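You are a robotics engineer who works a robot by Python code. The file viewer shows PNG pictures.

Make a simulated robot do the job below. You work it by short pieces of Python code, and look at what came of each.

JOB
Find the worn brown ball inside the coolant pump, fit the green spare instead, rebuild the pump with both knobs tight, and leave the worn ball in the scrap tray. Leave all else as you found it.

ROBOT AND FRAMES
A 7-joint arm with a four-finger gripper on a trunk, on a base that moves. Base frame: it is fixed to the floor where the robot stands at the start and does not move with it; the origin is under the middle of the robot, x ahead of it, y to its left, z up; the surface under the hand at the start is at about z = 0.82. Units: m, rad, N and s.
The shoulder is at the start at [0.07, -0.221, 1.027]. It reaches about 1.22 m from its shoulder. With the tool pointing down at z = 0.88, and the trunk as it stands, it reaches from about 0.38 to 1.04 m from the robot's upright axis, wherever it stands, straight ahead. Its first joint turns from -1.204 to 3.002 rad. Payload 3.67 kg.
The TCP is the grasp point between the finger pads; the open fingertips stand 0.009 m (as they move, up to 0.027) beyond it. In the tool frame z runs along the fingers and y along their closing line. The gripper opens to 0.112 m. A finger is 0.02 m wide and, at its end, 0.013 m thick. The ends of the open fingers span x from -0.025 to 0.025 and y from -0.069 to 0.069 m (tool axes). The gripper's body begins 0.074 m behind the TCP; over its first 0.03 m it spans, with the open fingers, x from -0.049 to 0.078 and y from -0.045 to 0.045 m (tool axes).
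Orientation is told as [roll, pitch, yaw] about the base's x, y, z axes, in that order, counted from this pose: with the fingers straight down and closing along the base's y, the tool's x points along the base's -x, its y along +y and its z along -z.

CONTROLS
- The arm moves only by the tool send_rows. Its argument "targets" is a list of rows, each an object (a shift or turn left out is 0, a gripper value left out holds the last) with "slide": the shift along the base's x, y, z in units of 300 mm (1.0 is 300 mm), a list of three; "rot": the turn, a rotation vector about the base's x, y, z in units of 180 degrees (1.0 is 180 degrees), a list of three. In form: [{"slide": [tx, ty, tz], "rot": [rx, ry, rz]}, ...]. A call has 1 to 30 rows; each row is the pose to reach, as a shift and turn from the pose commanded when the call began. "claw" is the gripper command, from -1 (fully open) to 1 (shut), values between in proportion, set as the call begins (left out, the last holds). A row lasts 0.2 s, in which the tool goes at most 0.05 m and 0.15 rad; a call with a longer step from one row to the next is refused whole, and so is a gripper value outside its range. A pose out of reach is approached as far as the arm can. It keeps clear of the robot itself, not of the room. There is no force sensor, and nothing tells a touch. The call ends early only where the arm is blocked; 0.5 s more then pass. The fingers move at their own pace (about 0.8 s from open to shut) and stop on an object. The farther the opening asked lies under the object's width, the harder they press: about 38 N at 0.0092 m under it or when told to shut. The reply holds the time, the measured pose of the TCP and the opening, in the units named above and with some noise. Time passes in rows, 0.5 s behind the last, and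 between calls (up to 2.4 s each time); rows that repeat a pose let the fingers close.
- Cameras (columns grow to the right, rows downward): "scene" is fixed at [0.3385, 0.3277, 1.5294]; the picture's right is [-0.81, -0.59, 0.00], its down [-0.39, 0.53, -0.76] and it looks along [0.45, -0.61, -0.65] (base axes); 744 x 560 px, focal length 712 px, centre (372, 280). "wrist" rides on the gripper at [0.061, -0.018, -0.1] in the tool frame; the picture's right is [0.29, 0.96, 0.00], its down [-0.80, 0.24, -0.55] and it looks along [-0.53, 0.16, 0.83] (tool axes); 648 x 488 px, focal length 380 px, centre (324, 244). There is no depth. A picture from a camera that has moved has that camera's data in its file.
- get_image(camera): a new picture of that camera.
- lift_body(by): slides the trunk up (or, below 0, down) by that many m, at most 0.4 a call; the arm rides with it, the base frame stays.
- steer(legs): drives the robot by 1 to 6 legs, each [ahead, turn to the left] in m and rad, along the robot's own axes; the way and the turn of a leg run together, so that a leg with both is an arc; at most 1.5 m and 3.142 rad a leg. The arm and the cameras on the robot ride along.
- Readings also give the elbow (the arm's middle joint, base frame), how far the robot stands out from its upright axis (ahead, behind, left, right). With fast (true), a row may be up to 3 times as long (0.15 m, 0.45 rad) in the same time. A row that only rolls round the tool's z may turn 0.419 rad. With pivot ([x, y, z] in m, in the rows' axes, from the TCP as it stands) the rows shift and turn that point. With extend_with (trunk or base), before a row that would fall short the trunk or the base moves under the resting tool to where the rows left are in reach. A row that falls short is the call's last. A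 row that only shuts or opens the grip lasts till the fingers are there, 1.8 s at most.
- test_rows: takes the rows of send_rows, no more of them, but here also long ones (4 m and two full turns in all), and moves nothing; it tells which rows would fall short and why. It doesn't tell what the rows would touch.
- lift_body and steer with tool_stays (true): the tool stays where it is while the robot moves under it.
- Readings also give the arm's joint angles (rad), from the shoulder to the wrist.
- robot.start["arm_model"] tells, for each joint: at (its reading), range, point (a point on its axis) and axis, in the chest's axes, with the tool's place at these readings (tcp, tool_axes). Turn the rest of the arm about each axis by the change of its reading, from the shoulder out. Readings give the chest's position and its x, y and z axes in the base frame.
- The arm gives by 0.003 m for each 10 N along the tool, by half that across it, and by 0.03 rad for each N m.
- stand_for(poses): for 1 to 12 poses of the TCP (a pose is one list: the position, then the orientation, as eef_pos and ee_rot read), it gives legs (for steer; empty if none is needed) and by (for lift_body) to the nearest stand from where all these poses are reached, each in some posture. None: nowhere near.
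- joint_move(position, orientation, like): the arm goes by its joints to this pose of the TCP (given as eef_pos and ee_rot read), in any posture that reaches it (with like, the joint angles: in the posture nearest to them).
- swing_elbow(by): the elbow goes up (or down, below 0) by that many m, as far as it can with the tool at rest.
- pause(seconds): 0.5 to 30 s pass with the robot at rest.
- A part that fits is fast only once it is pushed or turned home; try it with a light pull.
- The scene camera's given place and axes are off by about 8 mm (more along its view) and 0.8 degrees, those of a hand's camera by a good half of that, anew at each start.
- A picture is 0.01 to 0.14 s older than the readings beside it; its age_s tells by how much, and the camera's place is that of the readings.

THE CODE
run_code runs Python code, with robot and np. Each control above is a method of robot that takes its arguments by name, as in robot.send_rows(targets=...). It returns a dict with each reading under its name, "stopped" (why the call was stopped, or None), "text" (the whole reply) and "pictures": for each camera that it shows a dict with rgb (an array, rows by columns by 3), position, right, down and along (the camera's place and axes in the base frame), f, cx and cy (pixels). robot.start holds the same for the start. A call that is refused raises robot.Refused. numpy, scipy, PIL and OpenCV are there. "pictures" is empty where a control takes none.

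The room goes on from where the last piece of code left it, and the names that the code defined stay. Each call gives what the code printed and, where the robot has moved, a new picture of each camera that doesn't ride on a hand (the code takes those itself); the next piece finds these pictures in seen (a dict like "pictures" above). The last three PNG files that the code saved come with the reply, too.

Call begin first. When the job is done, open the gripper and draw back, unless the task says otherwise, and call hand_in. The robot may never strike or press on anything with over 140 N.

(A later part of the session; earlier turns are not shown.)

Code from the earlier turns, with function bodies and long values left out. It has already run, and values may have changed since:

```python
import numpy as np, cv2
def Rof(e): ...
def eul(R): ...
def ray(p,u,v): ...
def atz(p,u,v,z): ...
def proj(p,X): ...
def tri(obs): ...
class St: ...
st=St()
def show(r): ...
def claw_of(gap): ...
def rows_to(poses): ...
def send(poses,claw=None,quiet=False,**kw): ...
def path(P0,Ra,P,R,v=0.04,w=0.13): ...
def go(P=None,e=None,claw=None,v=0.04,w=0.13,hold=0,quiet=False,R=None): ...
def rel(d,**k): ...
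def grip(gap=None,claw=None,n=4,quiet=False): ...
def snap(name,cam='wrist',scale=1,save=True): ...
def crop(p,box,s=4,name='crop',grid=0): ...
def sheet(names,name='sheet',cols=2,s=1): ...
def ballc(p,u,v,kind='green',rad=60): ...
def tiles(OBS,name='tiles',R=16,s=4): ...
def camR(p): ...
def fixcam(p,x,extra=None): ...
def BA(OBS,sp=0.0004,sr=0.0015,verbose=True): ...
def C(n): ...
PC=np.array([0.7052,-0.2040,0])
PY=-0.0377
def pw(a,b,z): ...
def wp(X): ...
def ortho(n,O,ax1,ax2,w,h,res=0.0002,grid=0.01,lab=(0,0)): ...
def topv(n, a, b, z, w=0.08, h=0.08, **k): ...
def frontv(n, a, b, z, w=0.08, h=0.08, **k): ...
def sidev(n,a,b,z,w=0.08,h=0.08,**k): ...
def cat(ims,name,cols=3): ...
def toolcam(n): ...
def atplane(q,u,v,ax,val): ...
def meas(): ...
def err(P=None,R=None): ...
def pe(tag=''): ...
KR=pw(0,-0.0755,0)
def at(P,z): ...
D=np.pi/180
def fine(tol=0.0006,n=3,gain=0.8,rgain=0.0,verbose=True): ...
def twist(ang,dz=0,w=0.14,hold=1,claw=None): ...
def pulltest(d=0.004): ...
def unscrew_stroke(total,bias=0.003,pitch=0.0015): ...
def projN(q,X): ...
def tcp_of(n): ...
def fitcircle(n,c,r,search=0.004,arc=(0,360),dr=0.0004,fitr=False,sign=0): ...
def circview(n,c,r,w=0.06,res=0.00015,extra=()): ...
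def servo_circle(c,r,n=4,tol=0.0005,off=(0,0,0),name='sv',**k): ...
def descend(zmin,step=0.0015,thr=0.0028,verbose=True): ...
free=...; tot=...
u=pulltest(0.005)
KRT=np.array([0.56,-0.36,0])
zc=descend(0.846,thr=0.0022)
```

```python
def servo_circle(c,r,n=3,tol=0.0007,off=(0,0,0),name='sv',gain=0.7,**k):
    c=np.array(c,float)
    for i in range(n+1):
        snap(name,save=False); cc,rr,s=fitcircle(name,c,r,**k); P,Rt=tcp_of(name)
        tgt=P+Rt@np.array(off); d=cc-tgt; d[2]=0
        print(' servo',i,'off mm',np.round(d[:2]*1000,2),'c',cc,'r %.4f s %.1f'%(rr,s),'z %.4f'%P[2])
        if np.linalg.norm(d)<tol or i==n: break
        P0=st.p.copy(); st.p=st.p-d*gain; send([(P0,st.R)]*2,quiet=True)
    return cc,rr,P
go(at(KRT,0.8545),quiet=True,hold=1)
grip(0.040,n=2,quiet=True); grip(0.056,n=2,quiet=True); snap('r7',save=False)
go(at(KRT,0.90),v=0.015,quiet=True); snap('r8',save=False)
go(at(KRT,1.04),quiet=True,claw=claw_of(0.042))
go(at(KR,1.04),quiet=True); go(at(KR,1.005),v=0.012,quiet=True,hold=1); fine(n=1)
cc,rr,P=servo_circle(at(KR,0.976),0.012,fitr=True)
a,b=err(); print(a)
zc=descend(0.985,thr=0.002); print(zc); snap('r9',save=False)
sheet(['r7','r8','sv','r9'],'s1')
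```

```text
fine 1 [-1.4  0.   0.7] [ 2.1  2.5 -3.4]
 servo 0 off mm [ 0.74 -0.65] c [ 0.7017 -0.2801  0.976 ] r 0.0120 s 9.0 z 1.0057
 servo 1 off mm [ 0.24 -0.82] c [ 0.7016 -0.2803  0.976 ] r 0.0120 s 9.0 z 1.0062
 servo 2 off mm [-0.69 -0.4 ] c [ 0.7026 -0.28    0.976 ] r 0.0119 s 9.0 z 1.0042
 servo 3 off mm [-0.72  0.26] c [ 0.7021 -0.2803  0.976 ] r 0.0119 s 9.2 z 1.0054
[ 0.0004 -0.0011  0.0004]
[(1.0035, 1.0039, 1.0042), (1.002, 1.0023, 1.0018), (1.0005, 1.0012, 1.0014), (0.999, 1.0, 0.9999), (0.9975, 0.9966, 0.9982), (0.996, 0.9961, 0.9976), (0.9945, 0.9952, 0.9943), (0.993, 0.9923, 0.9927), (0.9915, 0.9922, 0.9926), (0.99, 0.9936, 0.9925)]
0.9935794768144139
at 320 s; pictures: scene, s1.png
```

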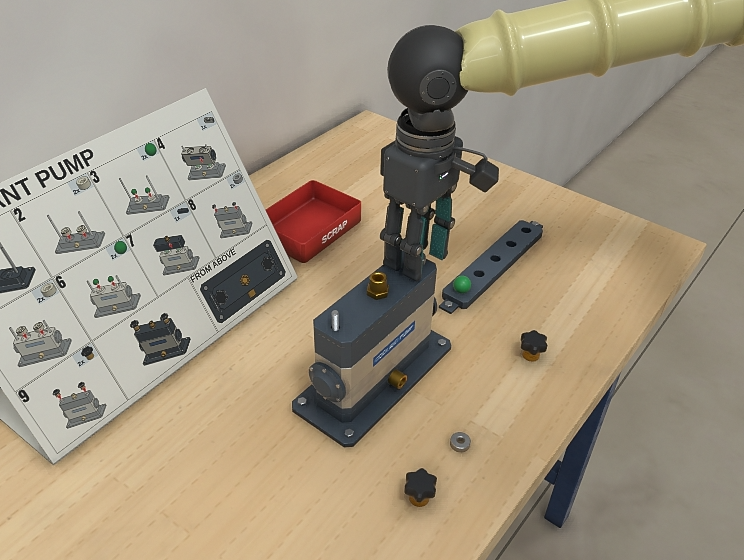

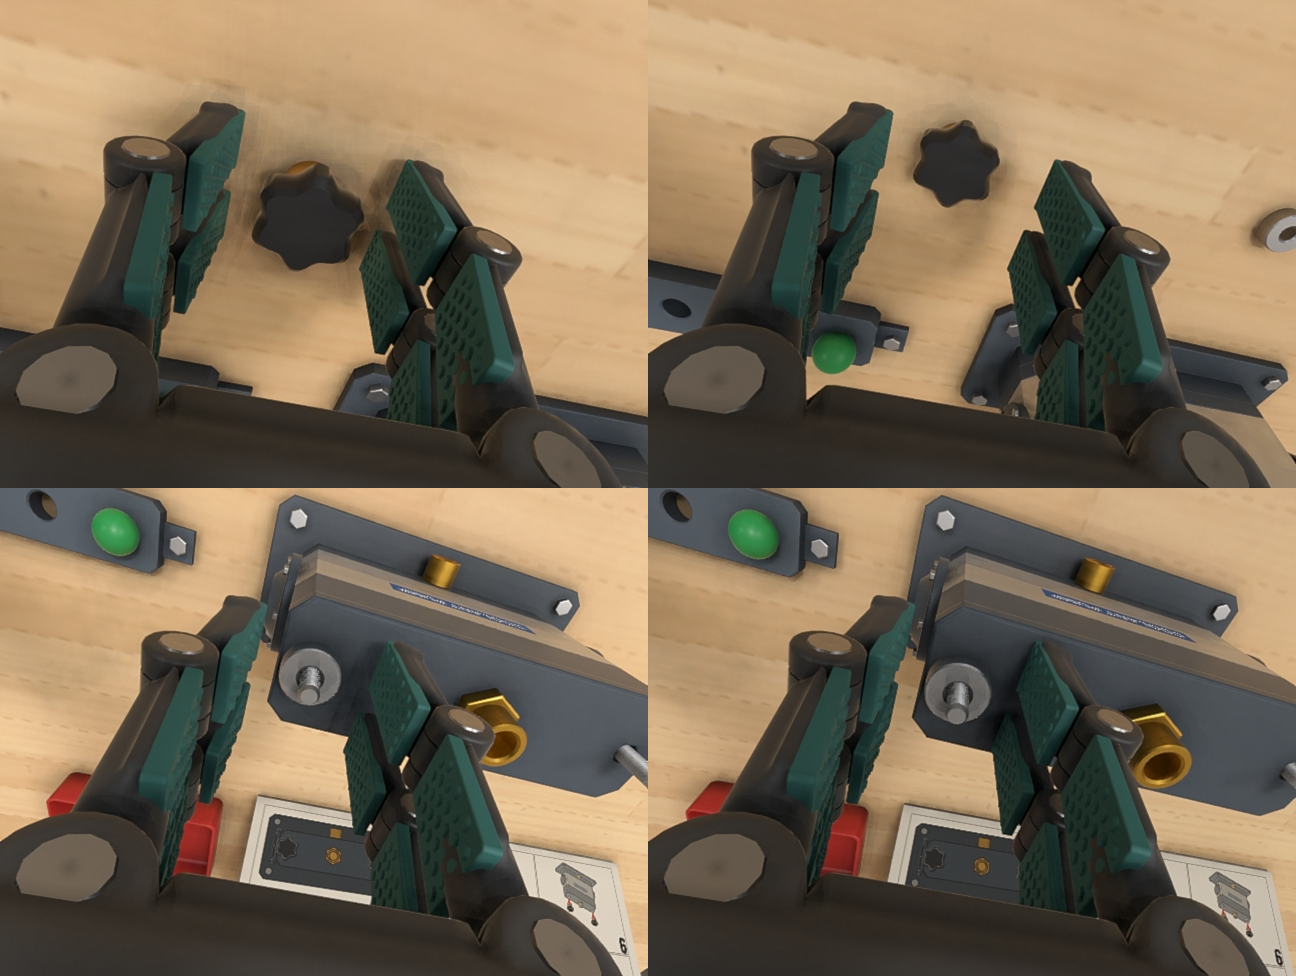

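```python
go(at(st.p,0.9942),quiet=True,hold=1); pe()
grip(0.028,n=2,quiet=True); grip(0.015,n=3); snap('r10',save=False)
assert st.last['finger_gap']>0.019
rel([0,0,0.008],v=0.003,quiet=True); rel([0,0,0.03],v=0.006,quiet=True); pe(); snap('r11',save=False)
assert st.last['finger_gap']>0.019
SRT=np.array([0.56,-0.27,0])
go(at(SRT,1.035),quiet=True); go(at(SRT,0.875),quiet=True); go(at(SRT,0.856),v=0.008,quiet=True,hold=1); a,b=pe()
zc=descend(0.840,thr=0.002); snap('r12',save=False); print(zc)
go(at(SRT,0.8478-a[2]),quiet=True,hold=1); pe()
grip(0.027,n=2,quiet=True); grip(0.04,n=2,quiet=True)
go(at(SRT,0.89),v=0.012,quiet=True); snap('r13',save=False)
go(at(SRT,1.06),quiet=True,claw=claw_of(0.085))
sheet(['r10','r11','r12','r13'],'s1')
```

```text
err mm [ 1.2 -0.7  0.4] mrad [ 2.9  2.9 -1.9] gap 0.042 q7 0.794
t 322.4 pos [0.702, -0.279, 0.9947] rot [0.002, 0.004, -0.041] gap 0.0215 stop None q [2.426, 0.813, 0.805, 1.841, -1.051, -1.374, 0.794]
 err mm [ 1.1 -1.4  2.5] mrad [ 4.8  2.1 -0. ] gap 0.0215 q7 0.777
 err mm [-1.  -1.1  1.5] mrad [ 2.9  3.4 -0.4] gap 0.0215 q7 1.066
[(0.8545, 0.8546, 0.8537), (0.853, 0.8542, 0.8534), (0.8515, 0.8535, 0.8529), (0.85, 0.8511, 0.8513), (0.8485, 0.8501, 0.8511), (0.847, 0.8493, 0.8483), (0.8455, 0.8493, 0.8483)]
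0.8492714841858192
 err mm [ 1.5 -0.3  3.1] mrad [ 1.9  1.3 -1.6] gap 0.0215 q7 1.07
at 338 s; pictures: scene, s1.png
```

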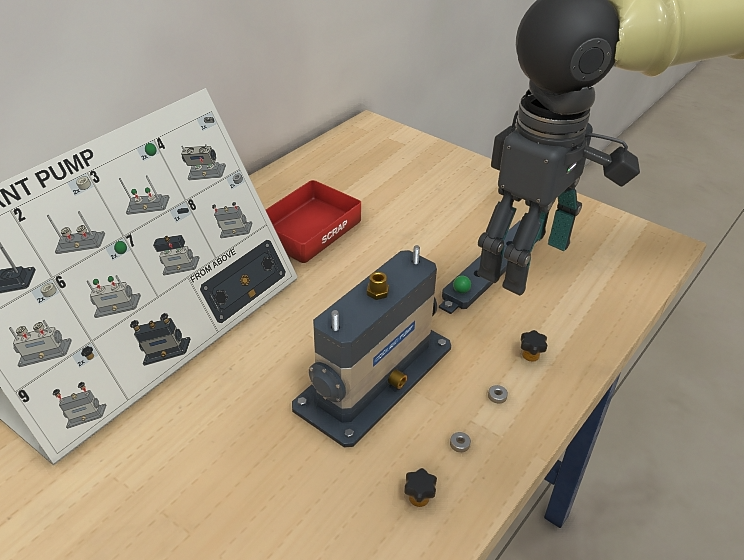

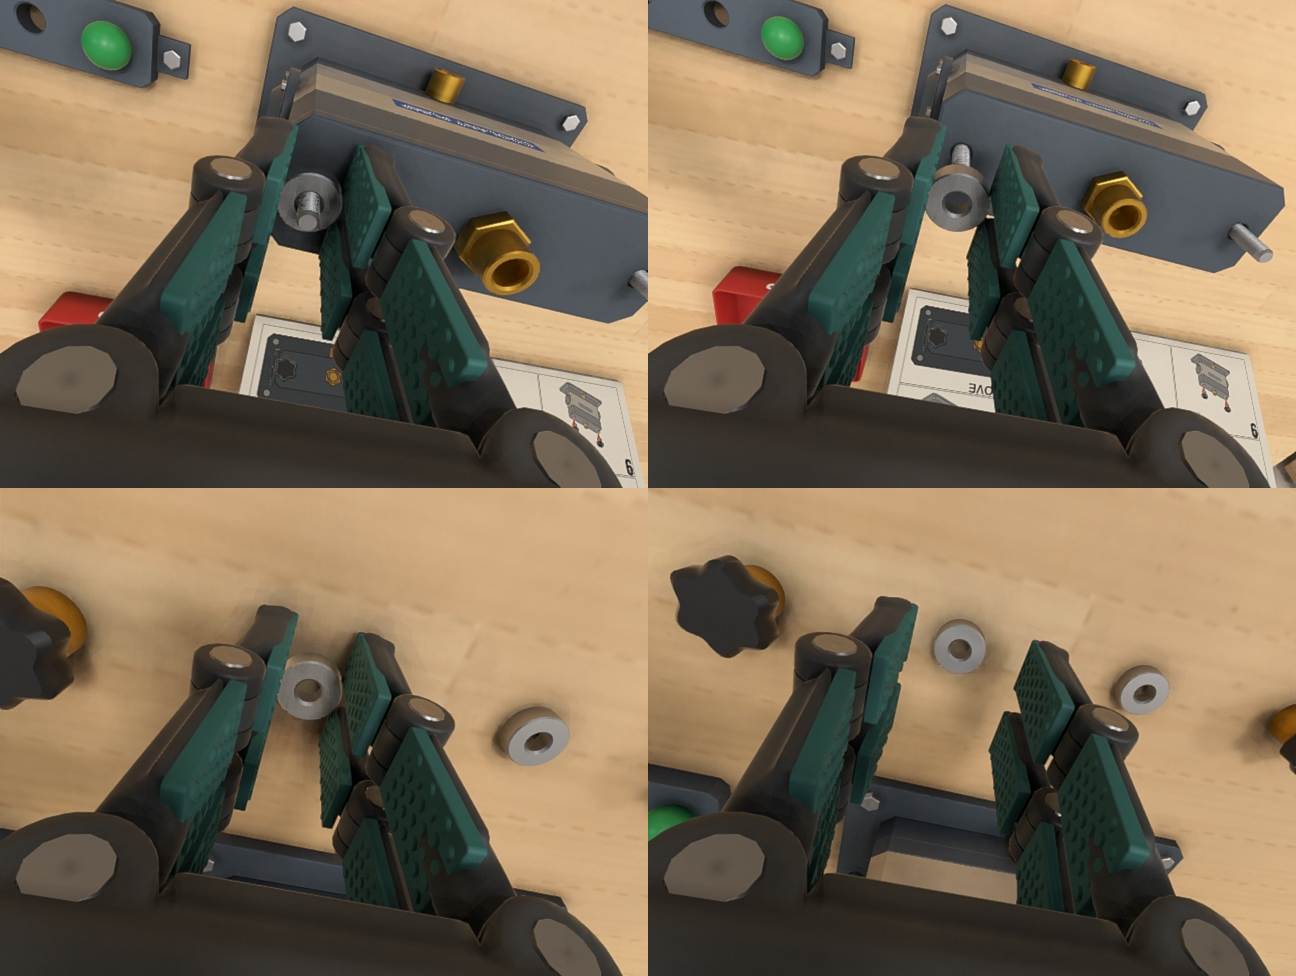

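```python
YB=PY-90*D
go(at(PC,1.06),[0,0,YB],quiet=True,hold=1); fine(n=1); snap('t0',save=False)
go(at(PC,1.02),quiet=True,v=0.015,hold=1); fine(n=1)
cc,rr,P=servo_circle(at(PC,0.991),0.0100,fitr=True,name='t1')
go(at(PC,0.958),quiet=True,v=0.012,hold=1); pe()
cc,rr,P=servo_circle(at(PC,0.991),0.0100,fitr=True,name='t2')
sheet(['t0','t1','t2'],'s1'); circview('t2',cc,rr,extra=[P]).save('o1.png')
```

```text
fine 1 [ 1.5 -0.7  1.4] [ 3.9 -4.6 -5.8]
fine 1 [0.2 2.9 0.5] [ 5.5 -4.5 -2.8]
 servo 0 off mm [-0.26 -1.8 ] c [ 0.7051 -0.2029  0.991 ] r 0.0099 s 8.4 z 1.0205
 servo 1 off mm [ 1.2 -0.1] c [ 0.7052 -0.2038  0.991 ] r 0.0100 s 8.1 z 1.0217
 servo 2 off mm [0.25 0.54] c [ 0.7054 -0.2034  0.991 ] r 0.0098 s 8.5 z 1.0198
 err mm [ 2.5  0.8 -0.3] mrad [ 2.7 -5.  -2.8] gap 0.0844 q7 2.344
 servo 0 off mm [-1.36 -0.12] c [ 0.7063 -0.2033  0.991 ] r 0.0099 s 8.3 z 0.9577
 servo 1 off mm [0.27 0.41] c [ 0.7056 -0.2038  0.991 ] r 0.0098 s 8.5 z 0.9573
at 347 s; pictures: scene, s1.png, o1.png
```

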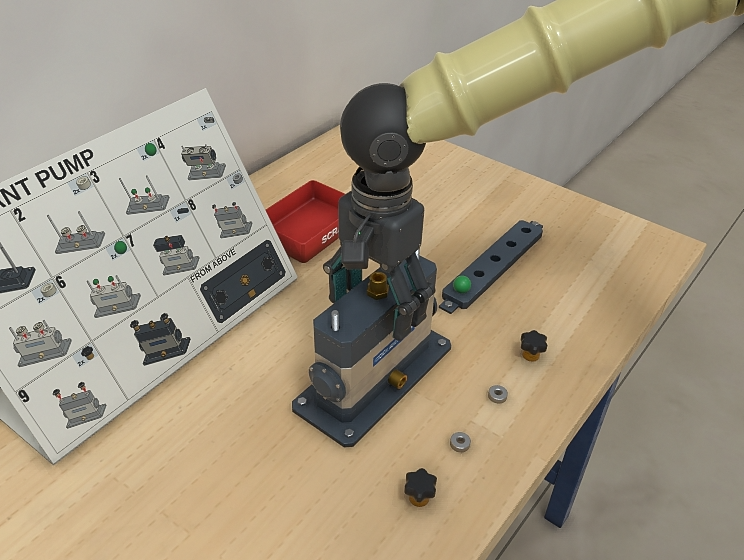

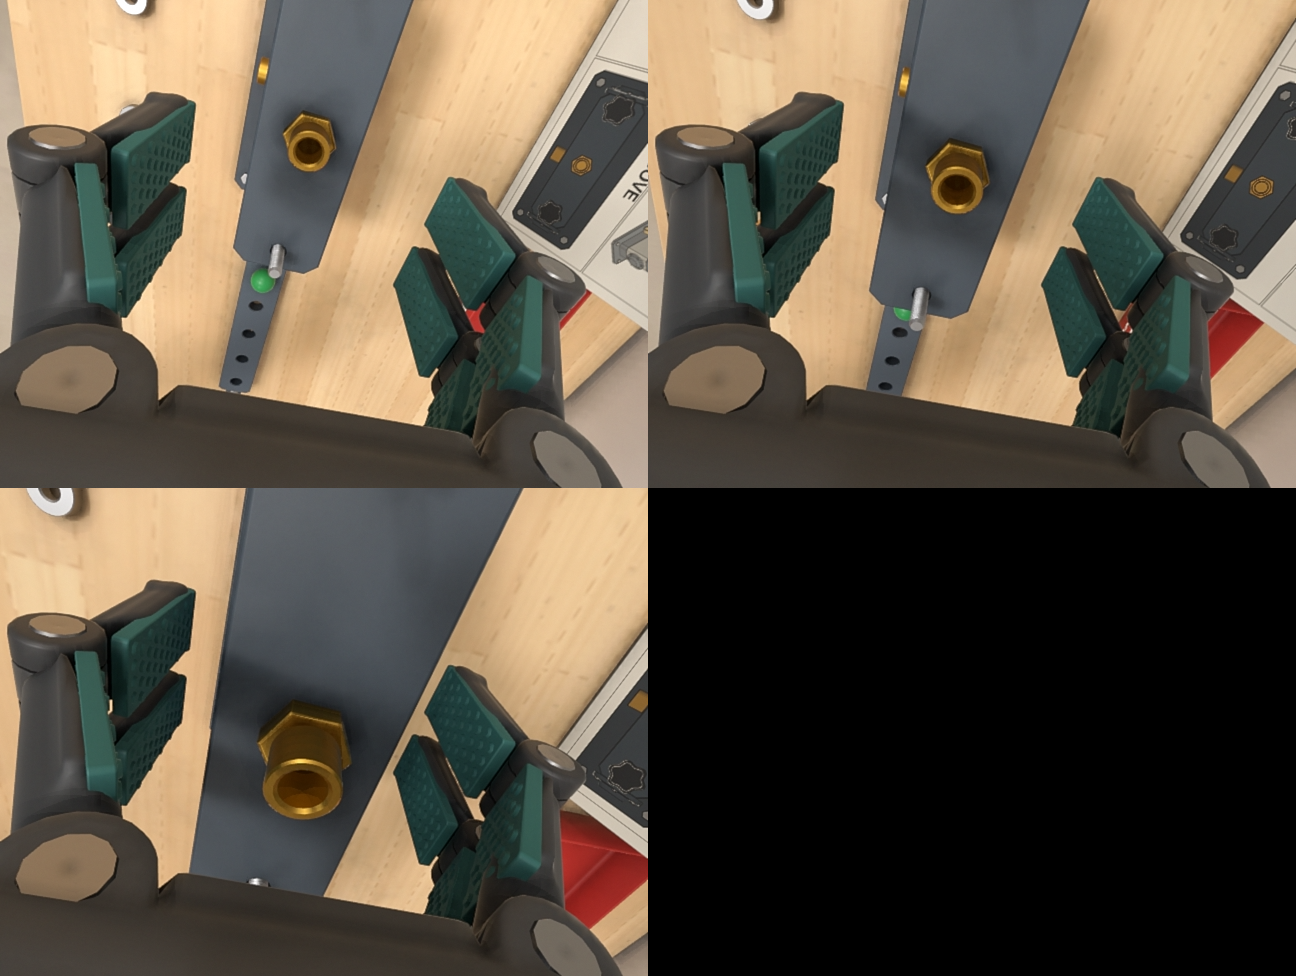

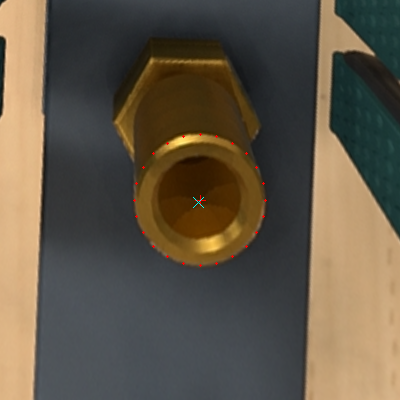

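```python
grip(0.064,n=2,quiet=True); grip(claw=1,n=3); pe('grip'); snap('tb0',save=False); snap('tbs0',cam='scene',save=False)
TBLOG=[]
def liftlog(dz,name):
    rel([0,0,dz],v=0.004,quiet=True,hold=1); a,b=pe(name+' z %.4f'%st.p[2]); snap(name,save=False); snap(name+'s',cam='scene',save=False); TBLOG.append((name,st.p.copy(),a,b)); return a
for i,dz in enumerate([0.004,0.008,0.012]):
    a=liftlog(dz,f'tb{i+1}')
    if a[2]<-0.004: break
crop(f'tb{i+1}s',(280,200,470,420),5,'crop'); sheet(['tb0',f'tb{i+1}'],'s1')
```

```text
t 348.7 pos [0.7045, -0.2035, 0.9593] rot [0.004, 0.006, -1.611] gap 0.0558 stop None q [2.519, 0.55, 0.571, 1.873, -0.853, -1.091, 2.342]
grip err mm [-0.1 -0.5 -0.4] mrad [ 5.6 -3.2 -2.3] gap 0.0558 q7 2.342
tb1 z 0.9620 err mm [-0.1  1.2 -1.2] mrad [ 3.7 -2.2 -2.9] gap 0.0558 q7 2.34
tb2 z 0.9700 err mm [-0.4 -1.5 -0.6] mrad [ 5.2 -3.  -1.8] gap 0.0558 q7 2.334
tb3 z 0.9820 err mm [ 0.4  0.6 -1.2] mrad [ 7.2 -3.2 -3.4] gap 0.0558 q7 2.33
at 351 s; pictures: scene, crop.png, s1.png
```

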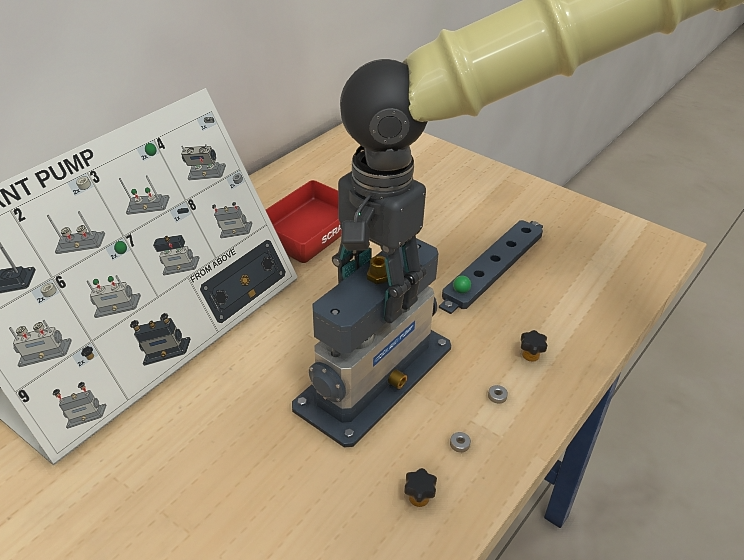

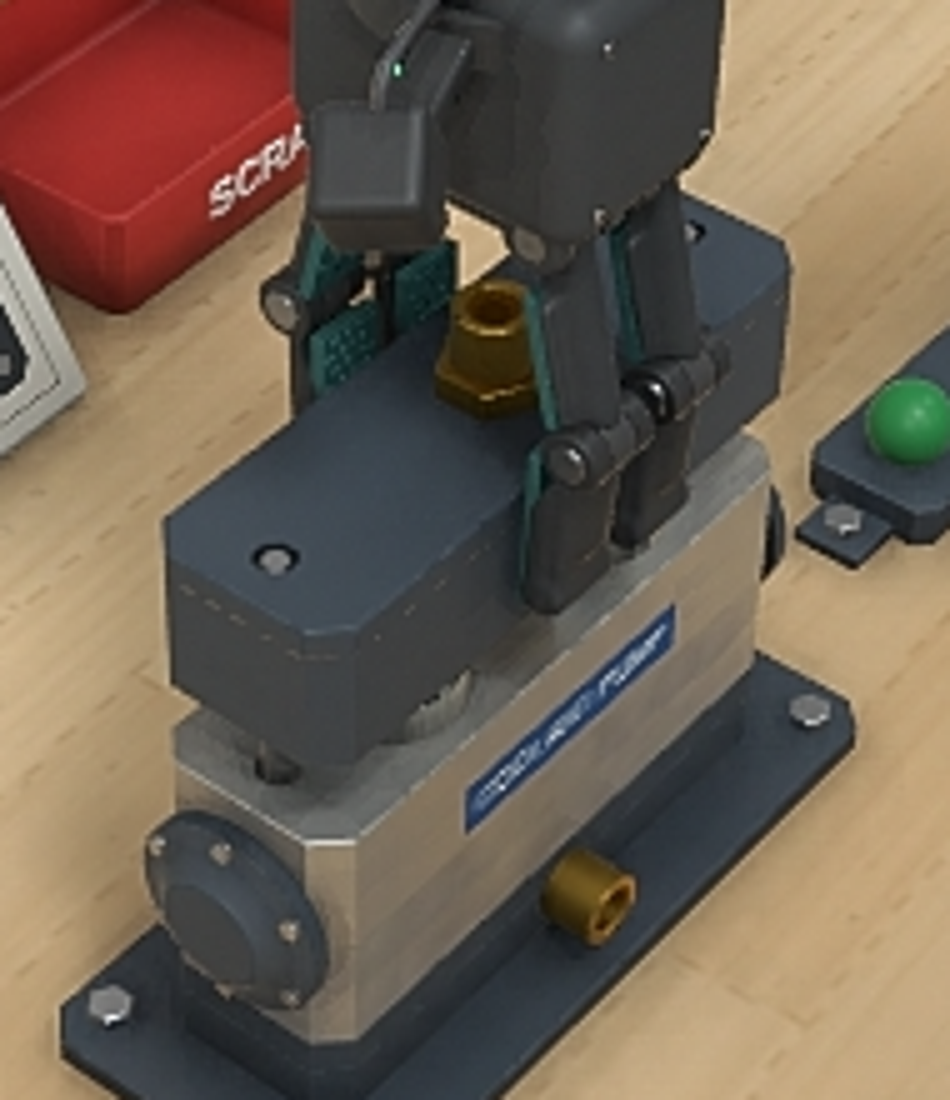

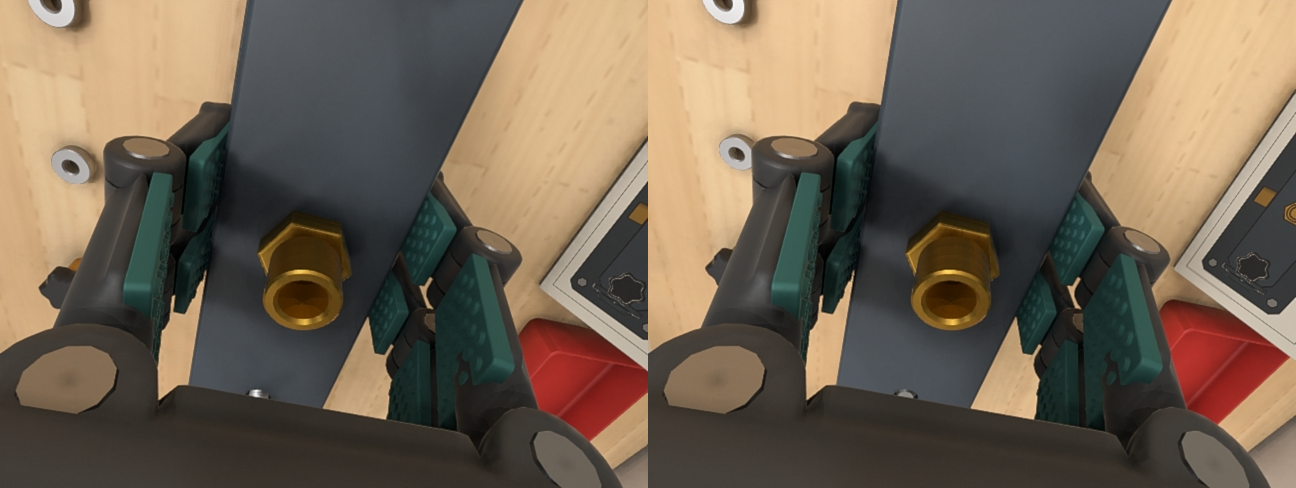

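```python
for i,dz in enumerate([0.02,0.016,0.008,0.008,0.03]):
    a=liftlog(dz,f'tb{i+4}')
    if a[2]<-0.004: break
crop(f'tb{i+4}s',(280,160,470,420),5,'crop'); sheet(['tb5','tb6','tb7','tb8'],'s1')
```

```text
tb4 z 1.0020 err mm [-0.6  0.1 -1. ] mrad [ 4.7 -0.9 -1.7] gap 0.0558 q7 2.321
tb5 z 1.0180 err mm [ 0.7 -0.6  1.1] mrad [ 5.2 -1.9 -2.6] gap 0.0558 q7 2.309
tb6 z 1.0260 err mm [ 0.6 -1.1 -0.1] mrad [ 5.2 -3.3 -2.2] gap 0.0558 q7 2.302
tb7 z 1.0340 err mm [-0.  -0.9 -0.5] mrad [ 5.  -4.2 -2.2] gap 0.0558 q7 2.306
tb8 z 1.0640 err mm [-0.6  0.2 -0.1] mrad [ 4.  -2.9 -3.5] gap 0.0558 q7 2.292
at 358 s; pictures: scene, crop.png, s1.png
```

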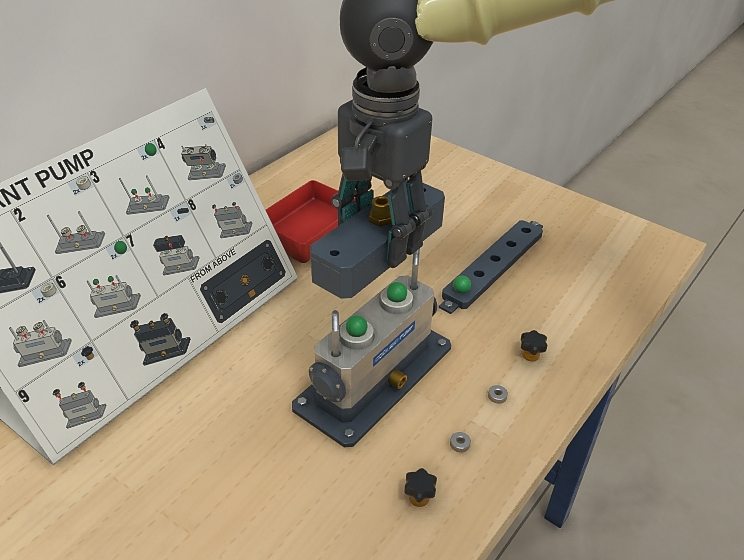

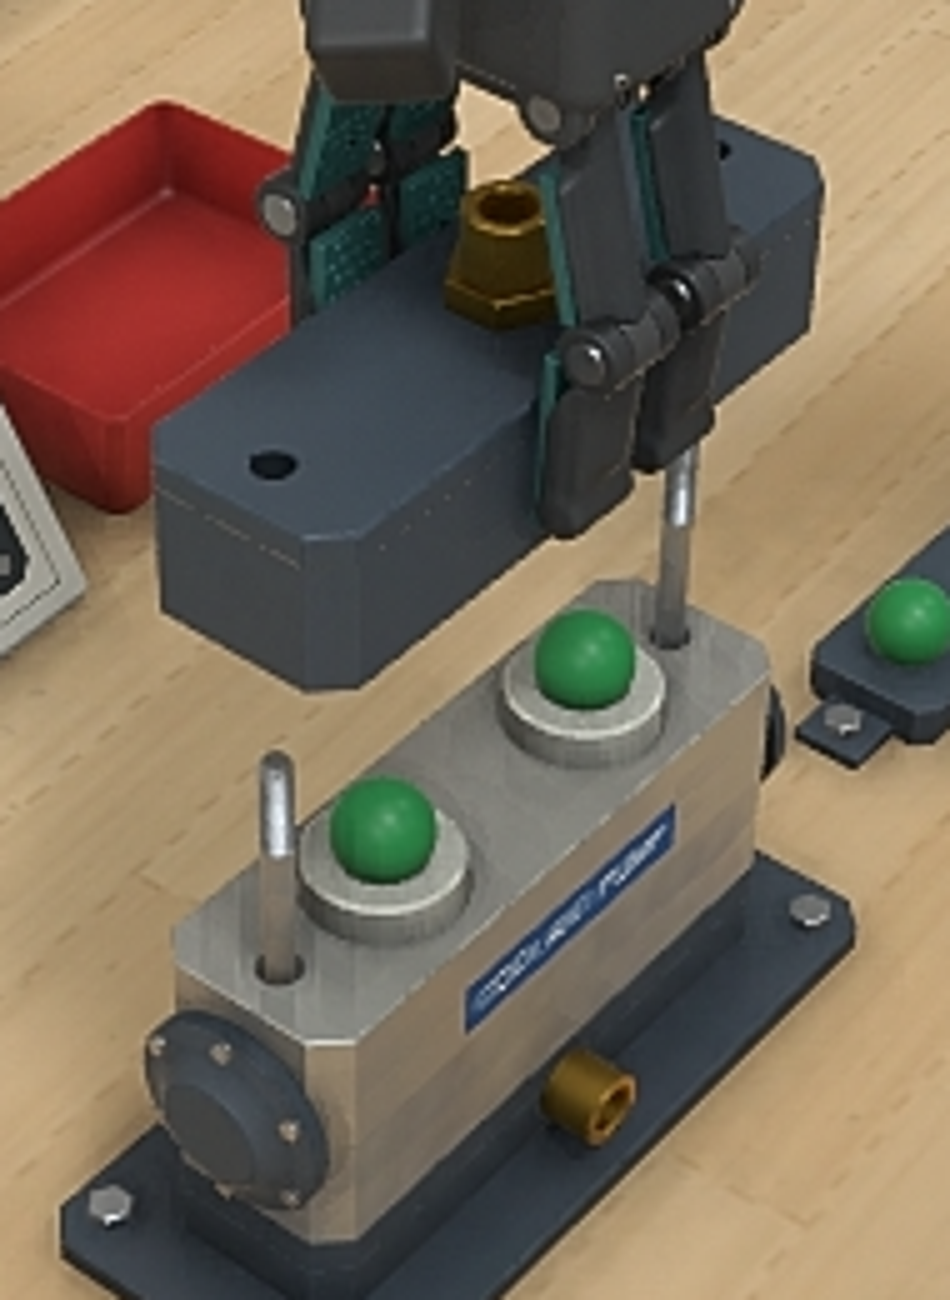

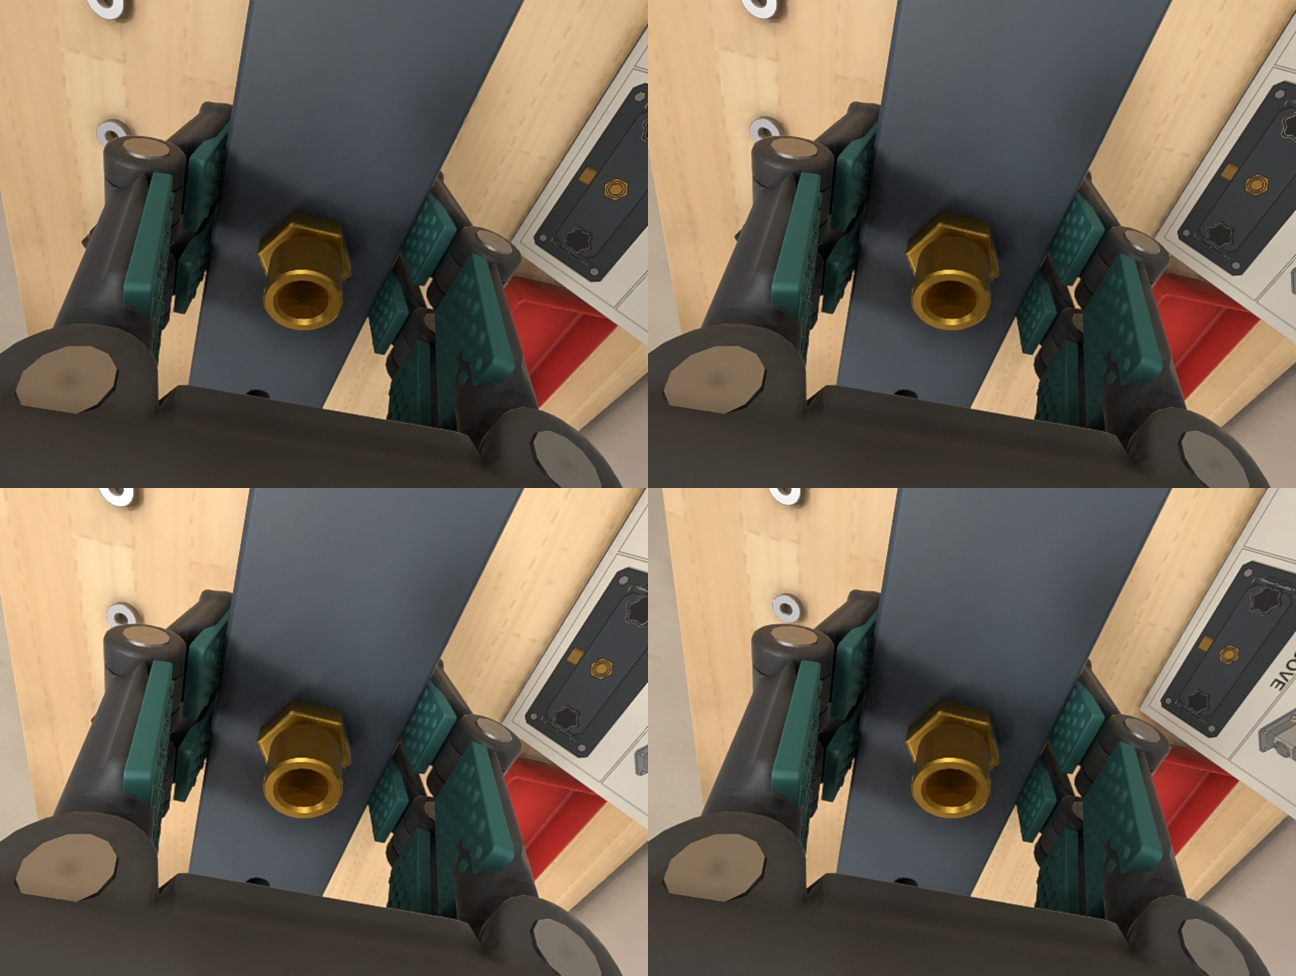

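```python
TBT=np.array([0.80,0.03,0])
go(at(TBT,1.064),quiet=True,v=0.025); go(at(TBT,0.89),quiet=True,v=0.025); snap('u0',save=False)
go(at(TBT,0.863),quiet=True,v=0.008,hold=1); a,b=pe()
zc=descend(0.845,thr=0.0022); print(zc); pe(); snap('u1',save=False)
sheet(['u0','u1'],'s1')
```

```text
err mm [0.3 0.5 0.9] mrad [ 2.1  0.1 -2.1] gap 0.0558 q7 2.442
[(0.8615, 0.8635, 0.8614), (0.86, 0.8607, 0.8607), (0.8585, 0.859, 0.8593), (0.857, 0.8579, 0.8582), (0.8555, 0.856, 0.8548), (0.854, 0.8549, 0.8547), (0.8525, 0.8549, 0.8547), (0.851, 0.8548, 0.8547)]
0.8547716598708308
 err mm [-1.3  0.3  3.8] mrad [ 2.3 -0.8 -0.6] gap 0.0558 q7 2.454
at 369 s; pictures: scene, s1.png
```

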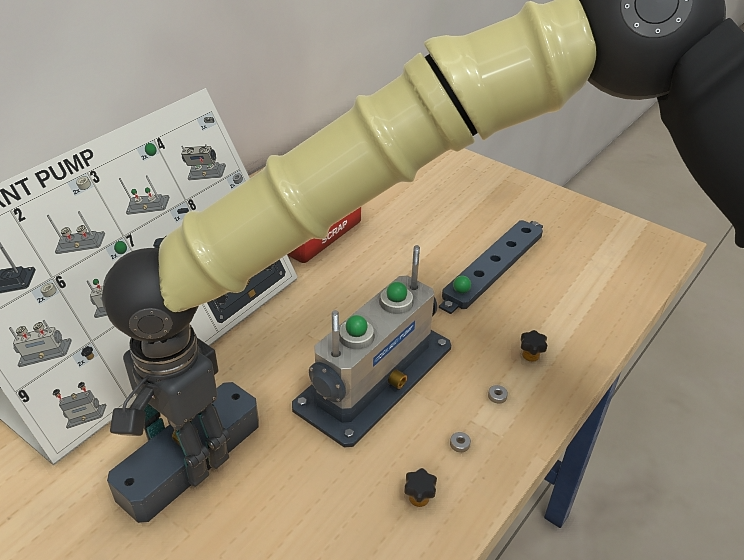

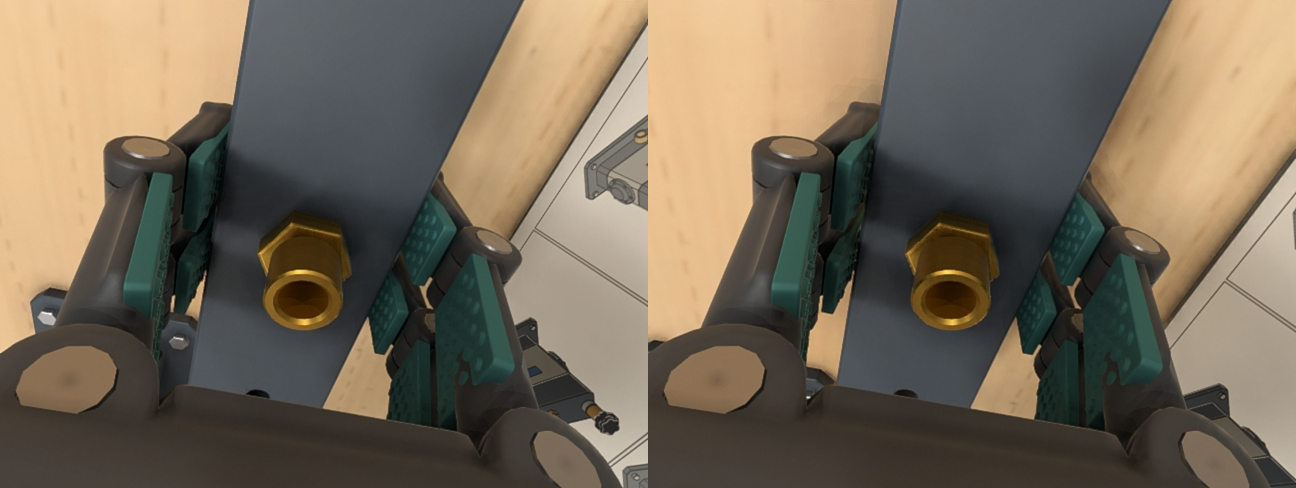

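```python
go(at(TBT,0.854),quiet=True,hold=1); grip(0.062,n=2,quiet=True); grip(0.085,n=2,quiet=True); snap('u2',save=False)
go(at(TBT,0.93),quiet=True,v=0.02); snap('u3',save=False); go(at(TBT,1.06),quiet=True)
go(at(pw(0,0.03,0),1.04),quiet=True,hold=1); snap('v0',save=False)
go(at(pw(0,0.0,0),1.04),[0,0,PY],quiet=True,hold=1); snap('v1',save=False)
go([0.62,-0.2,1.04],[0,-0.3,PY],quiet=True)
go([0.62,-0.2,0.96],[0,-0.7,PY],quiet=True,hold=1,claw=-1); snap('v2',scale=2)
sheet(['u2','u3','v0','v1'],'s1')
frontv('v2',0,0,0.95,0.2,0.1,res=0.00017).save('o1.png')
```

```text
at 383 s; pictures: scene, v2.png, s1.png, o1.png
```

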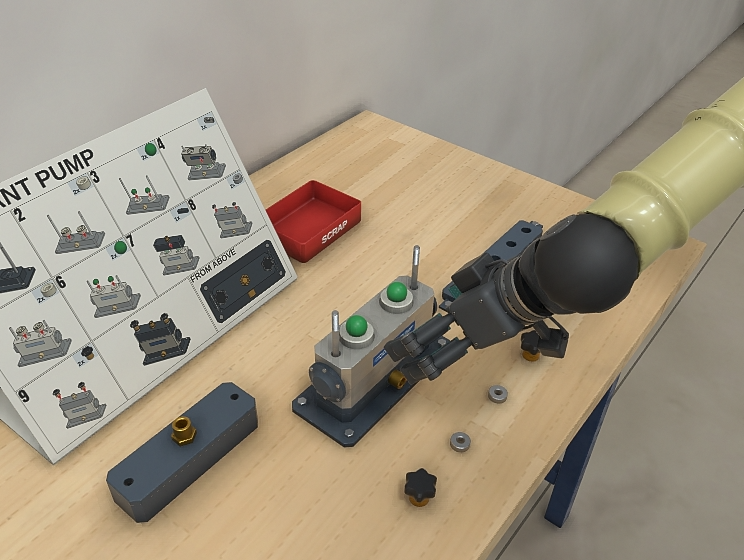

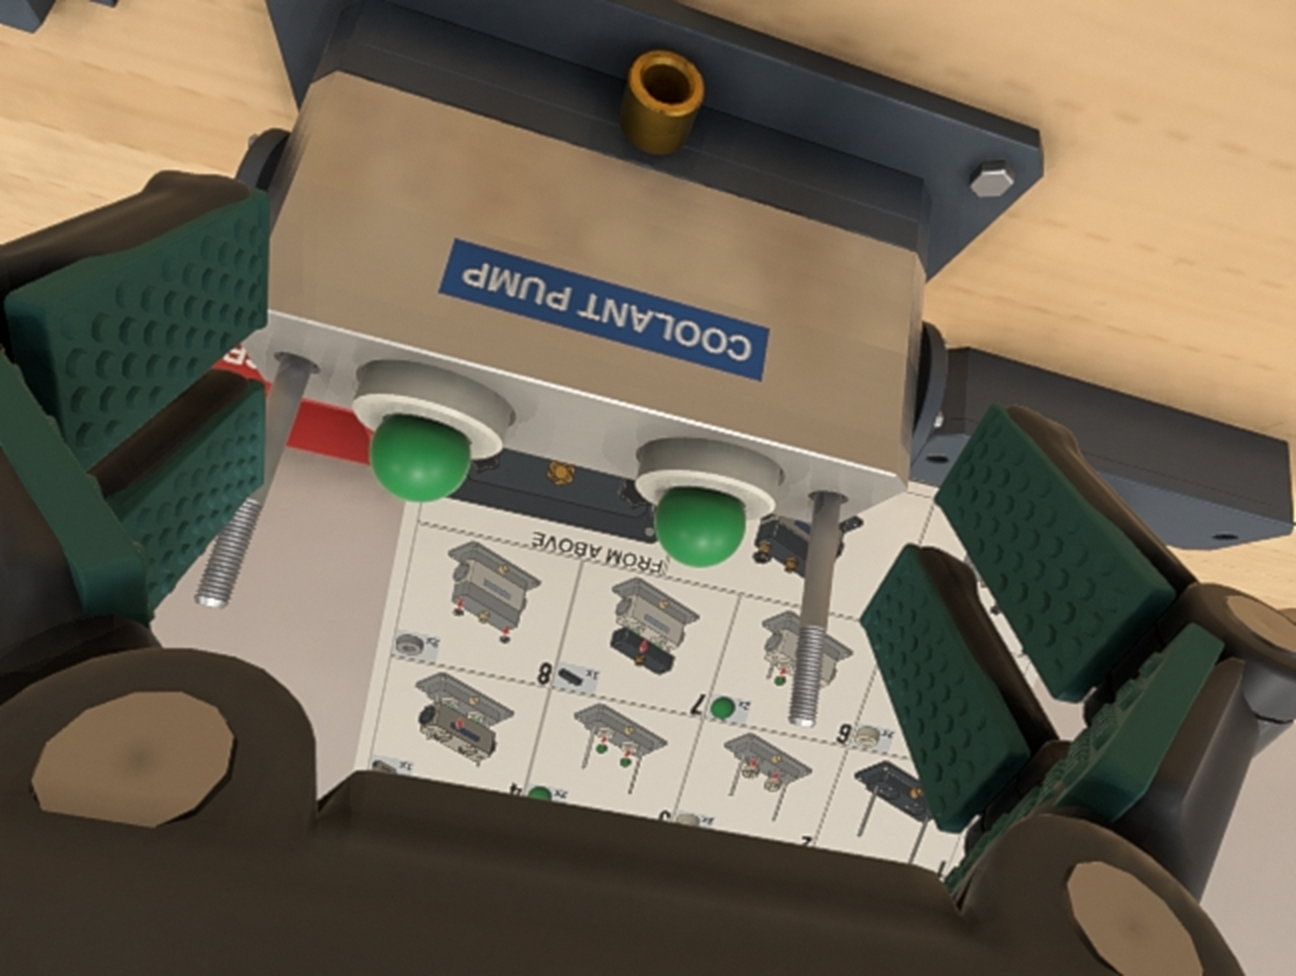

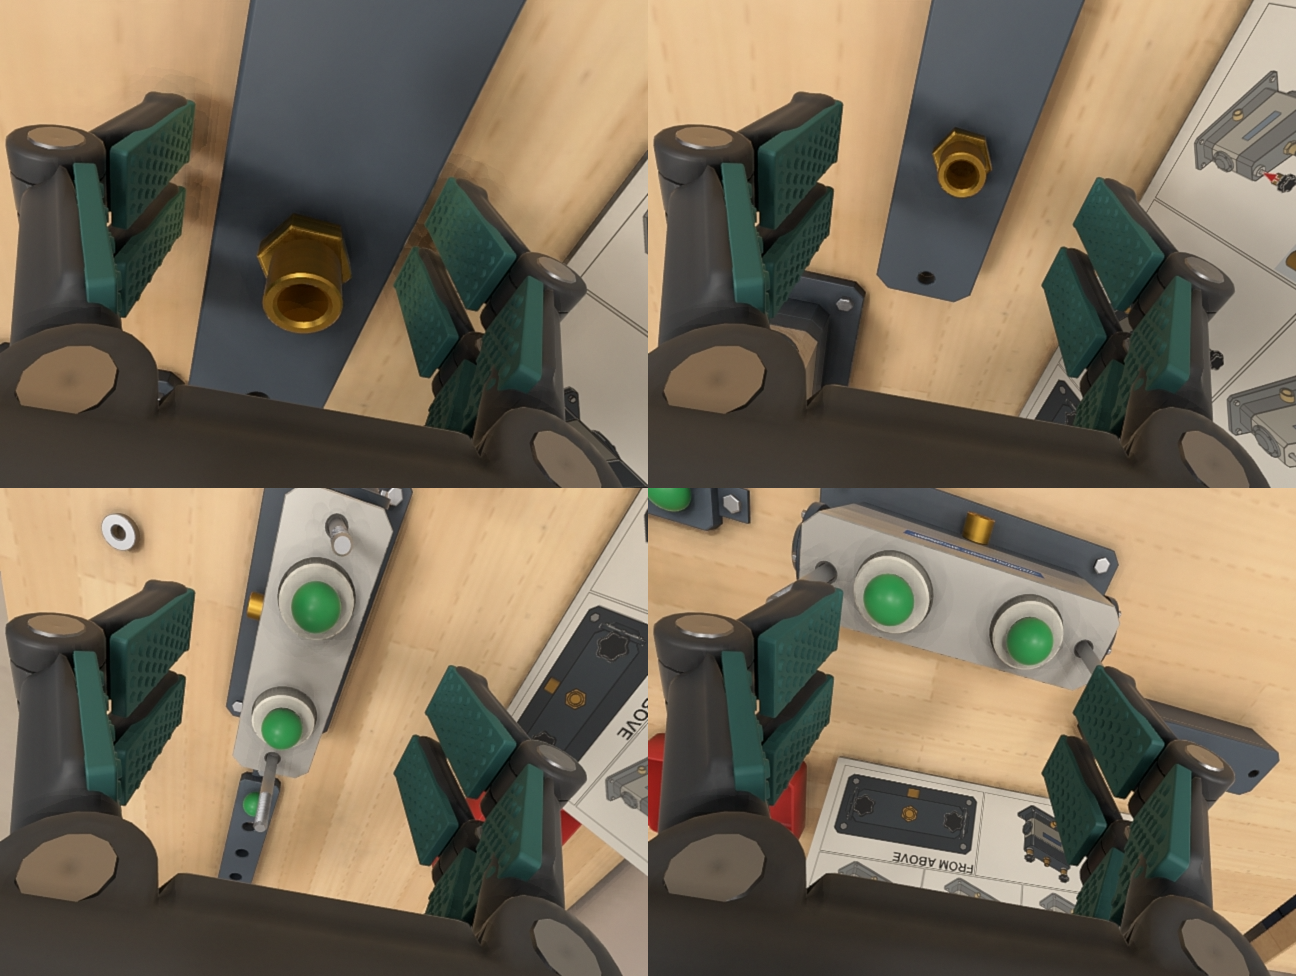

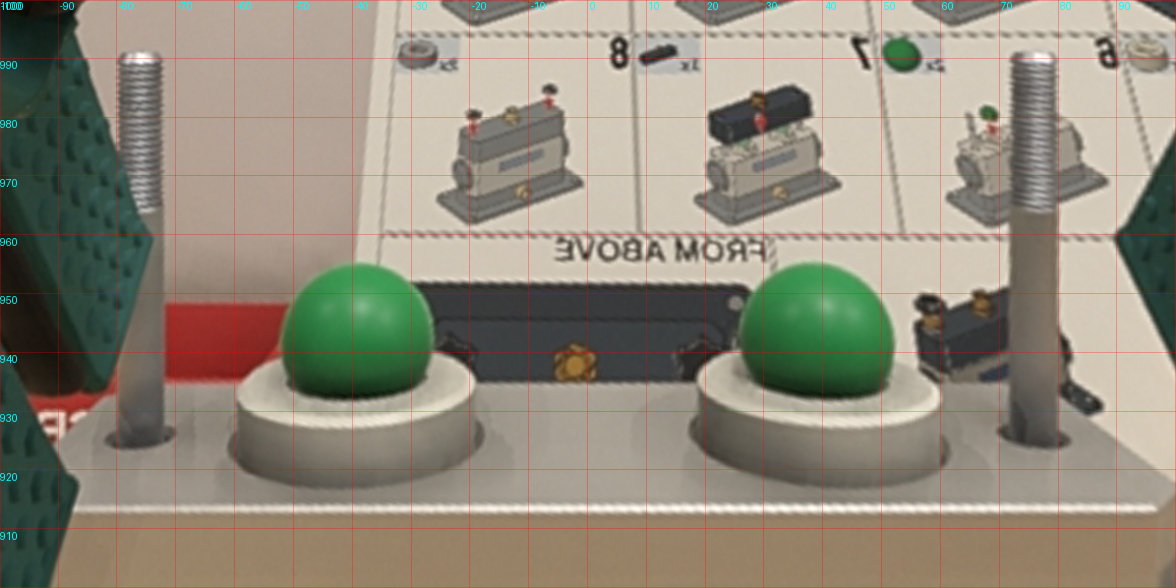

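```python
go([0.61,-0.2,1.05],[0,-0.2,PY],quiet=True)
go(at(PC,1.05),[0,0,YB],quiet=True,hold=1,claw=claw_of(0.085))
go(at(PC,0.98),quiet=True,v=0.02,hold=1); fine(n=1); snap('w0',save=False)
for n in ['w0','v0','v1']:
    for b in (0.039,-0.039):
        c,r_,s_=fitcircle(n,pw(0,b,0.934),0.020,fitr=True,search=0.003,sign=1); print(n,wp(c),r_,s_)
go(at(PC,0.94),quiet=True,v=0.012,hold=1); pe(); snap('w1',save=False); snap('w1s',cam='scene',save=False)
sheet(['w0','w1'],'s1'); crop('w1s',(280,200,470,420),5,'crop')
cat([topv(n,0,0,0.934,0.08,0.2,res=0.00022) for n in ['v0','v1','w0','w1']],'o1',cols=4)
```

```text
fine 1 [-1.2  1.5 -0.7] [ 3.8 -2.6 -4. ]
w0 [-0.0006  0.04    0.934 ] 0.01983041306620984 7.971206871178272
w0 [-0.0006 -0.0377  0.934 ] 0.0199674438223544 4.889715254806258
v0 [-0.0003  0.0391  0.934 ] 0.0200191909431333 6.299618155421576
v0 [-0.0004 -0.039   0.934 ] 0.0200951474002883 5.176202180301951
v1 [-0.0005  0.0392  0.934 ] 0.019954006557714822 6.634449908455492
v1 [-0.0006 -0.0384  0.934 ] 0.01991714193049098 6.8249053265125585
 err mm [-2.1 -1.2 -0.4] mrad [ 2.8 -2.3 -4.4] gap 0.085 q7 2.368
at 390 s; pictures: scene, s1.png, crop.png, o1.png
```

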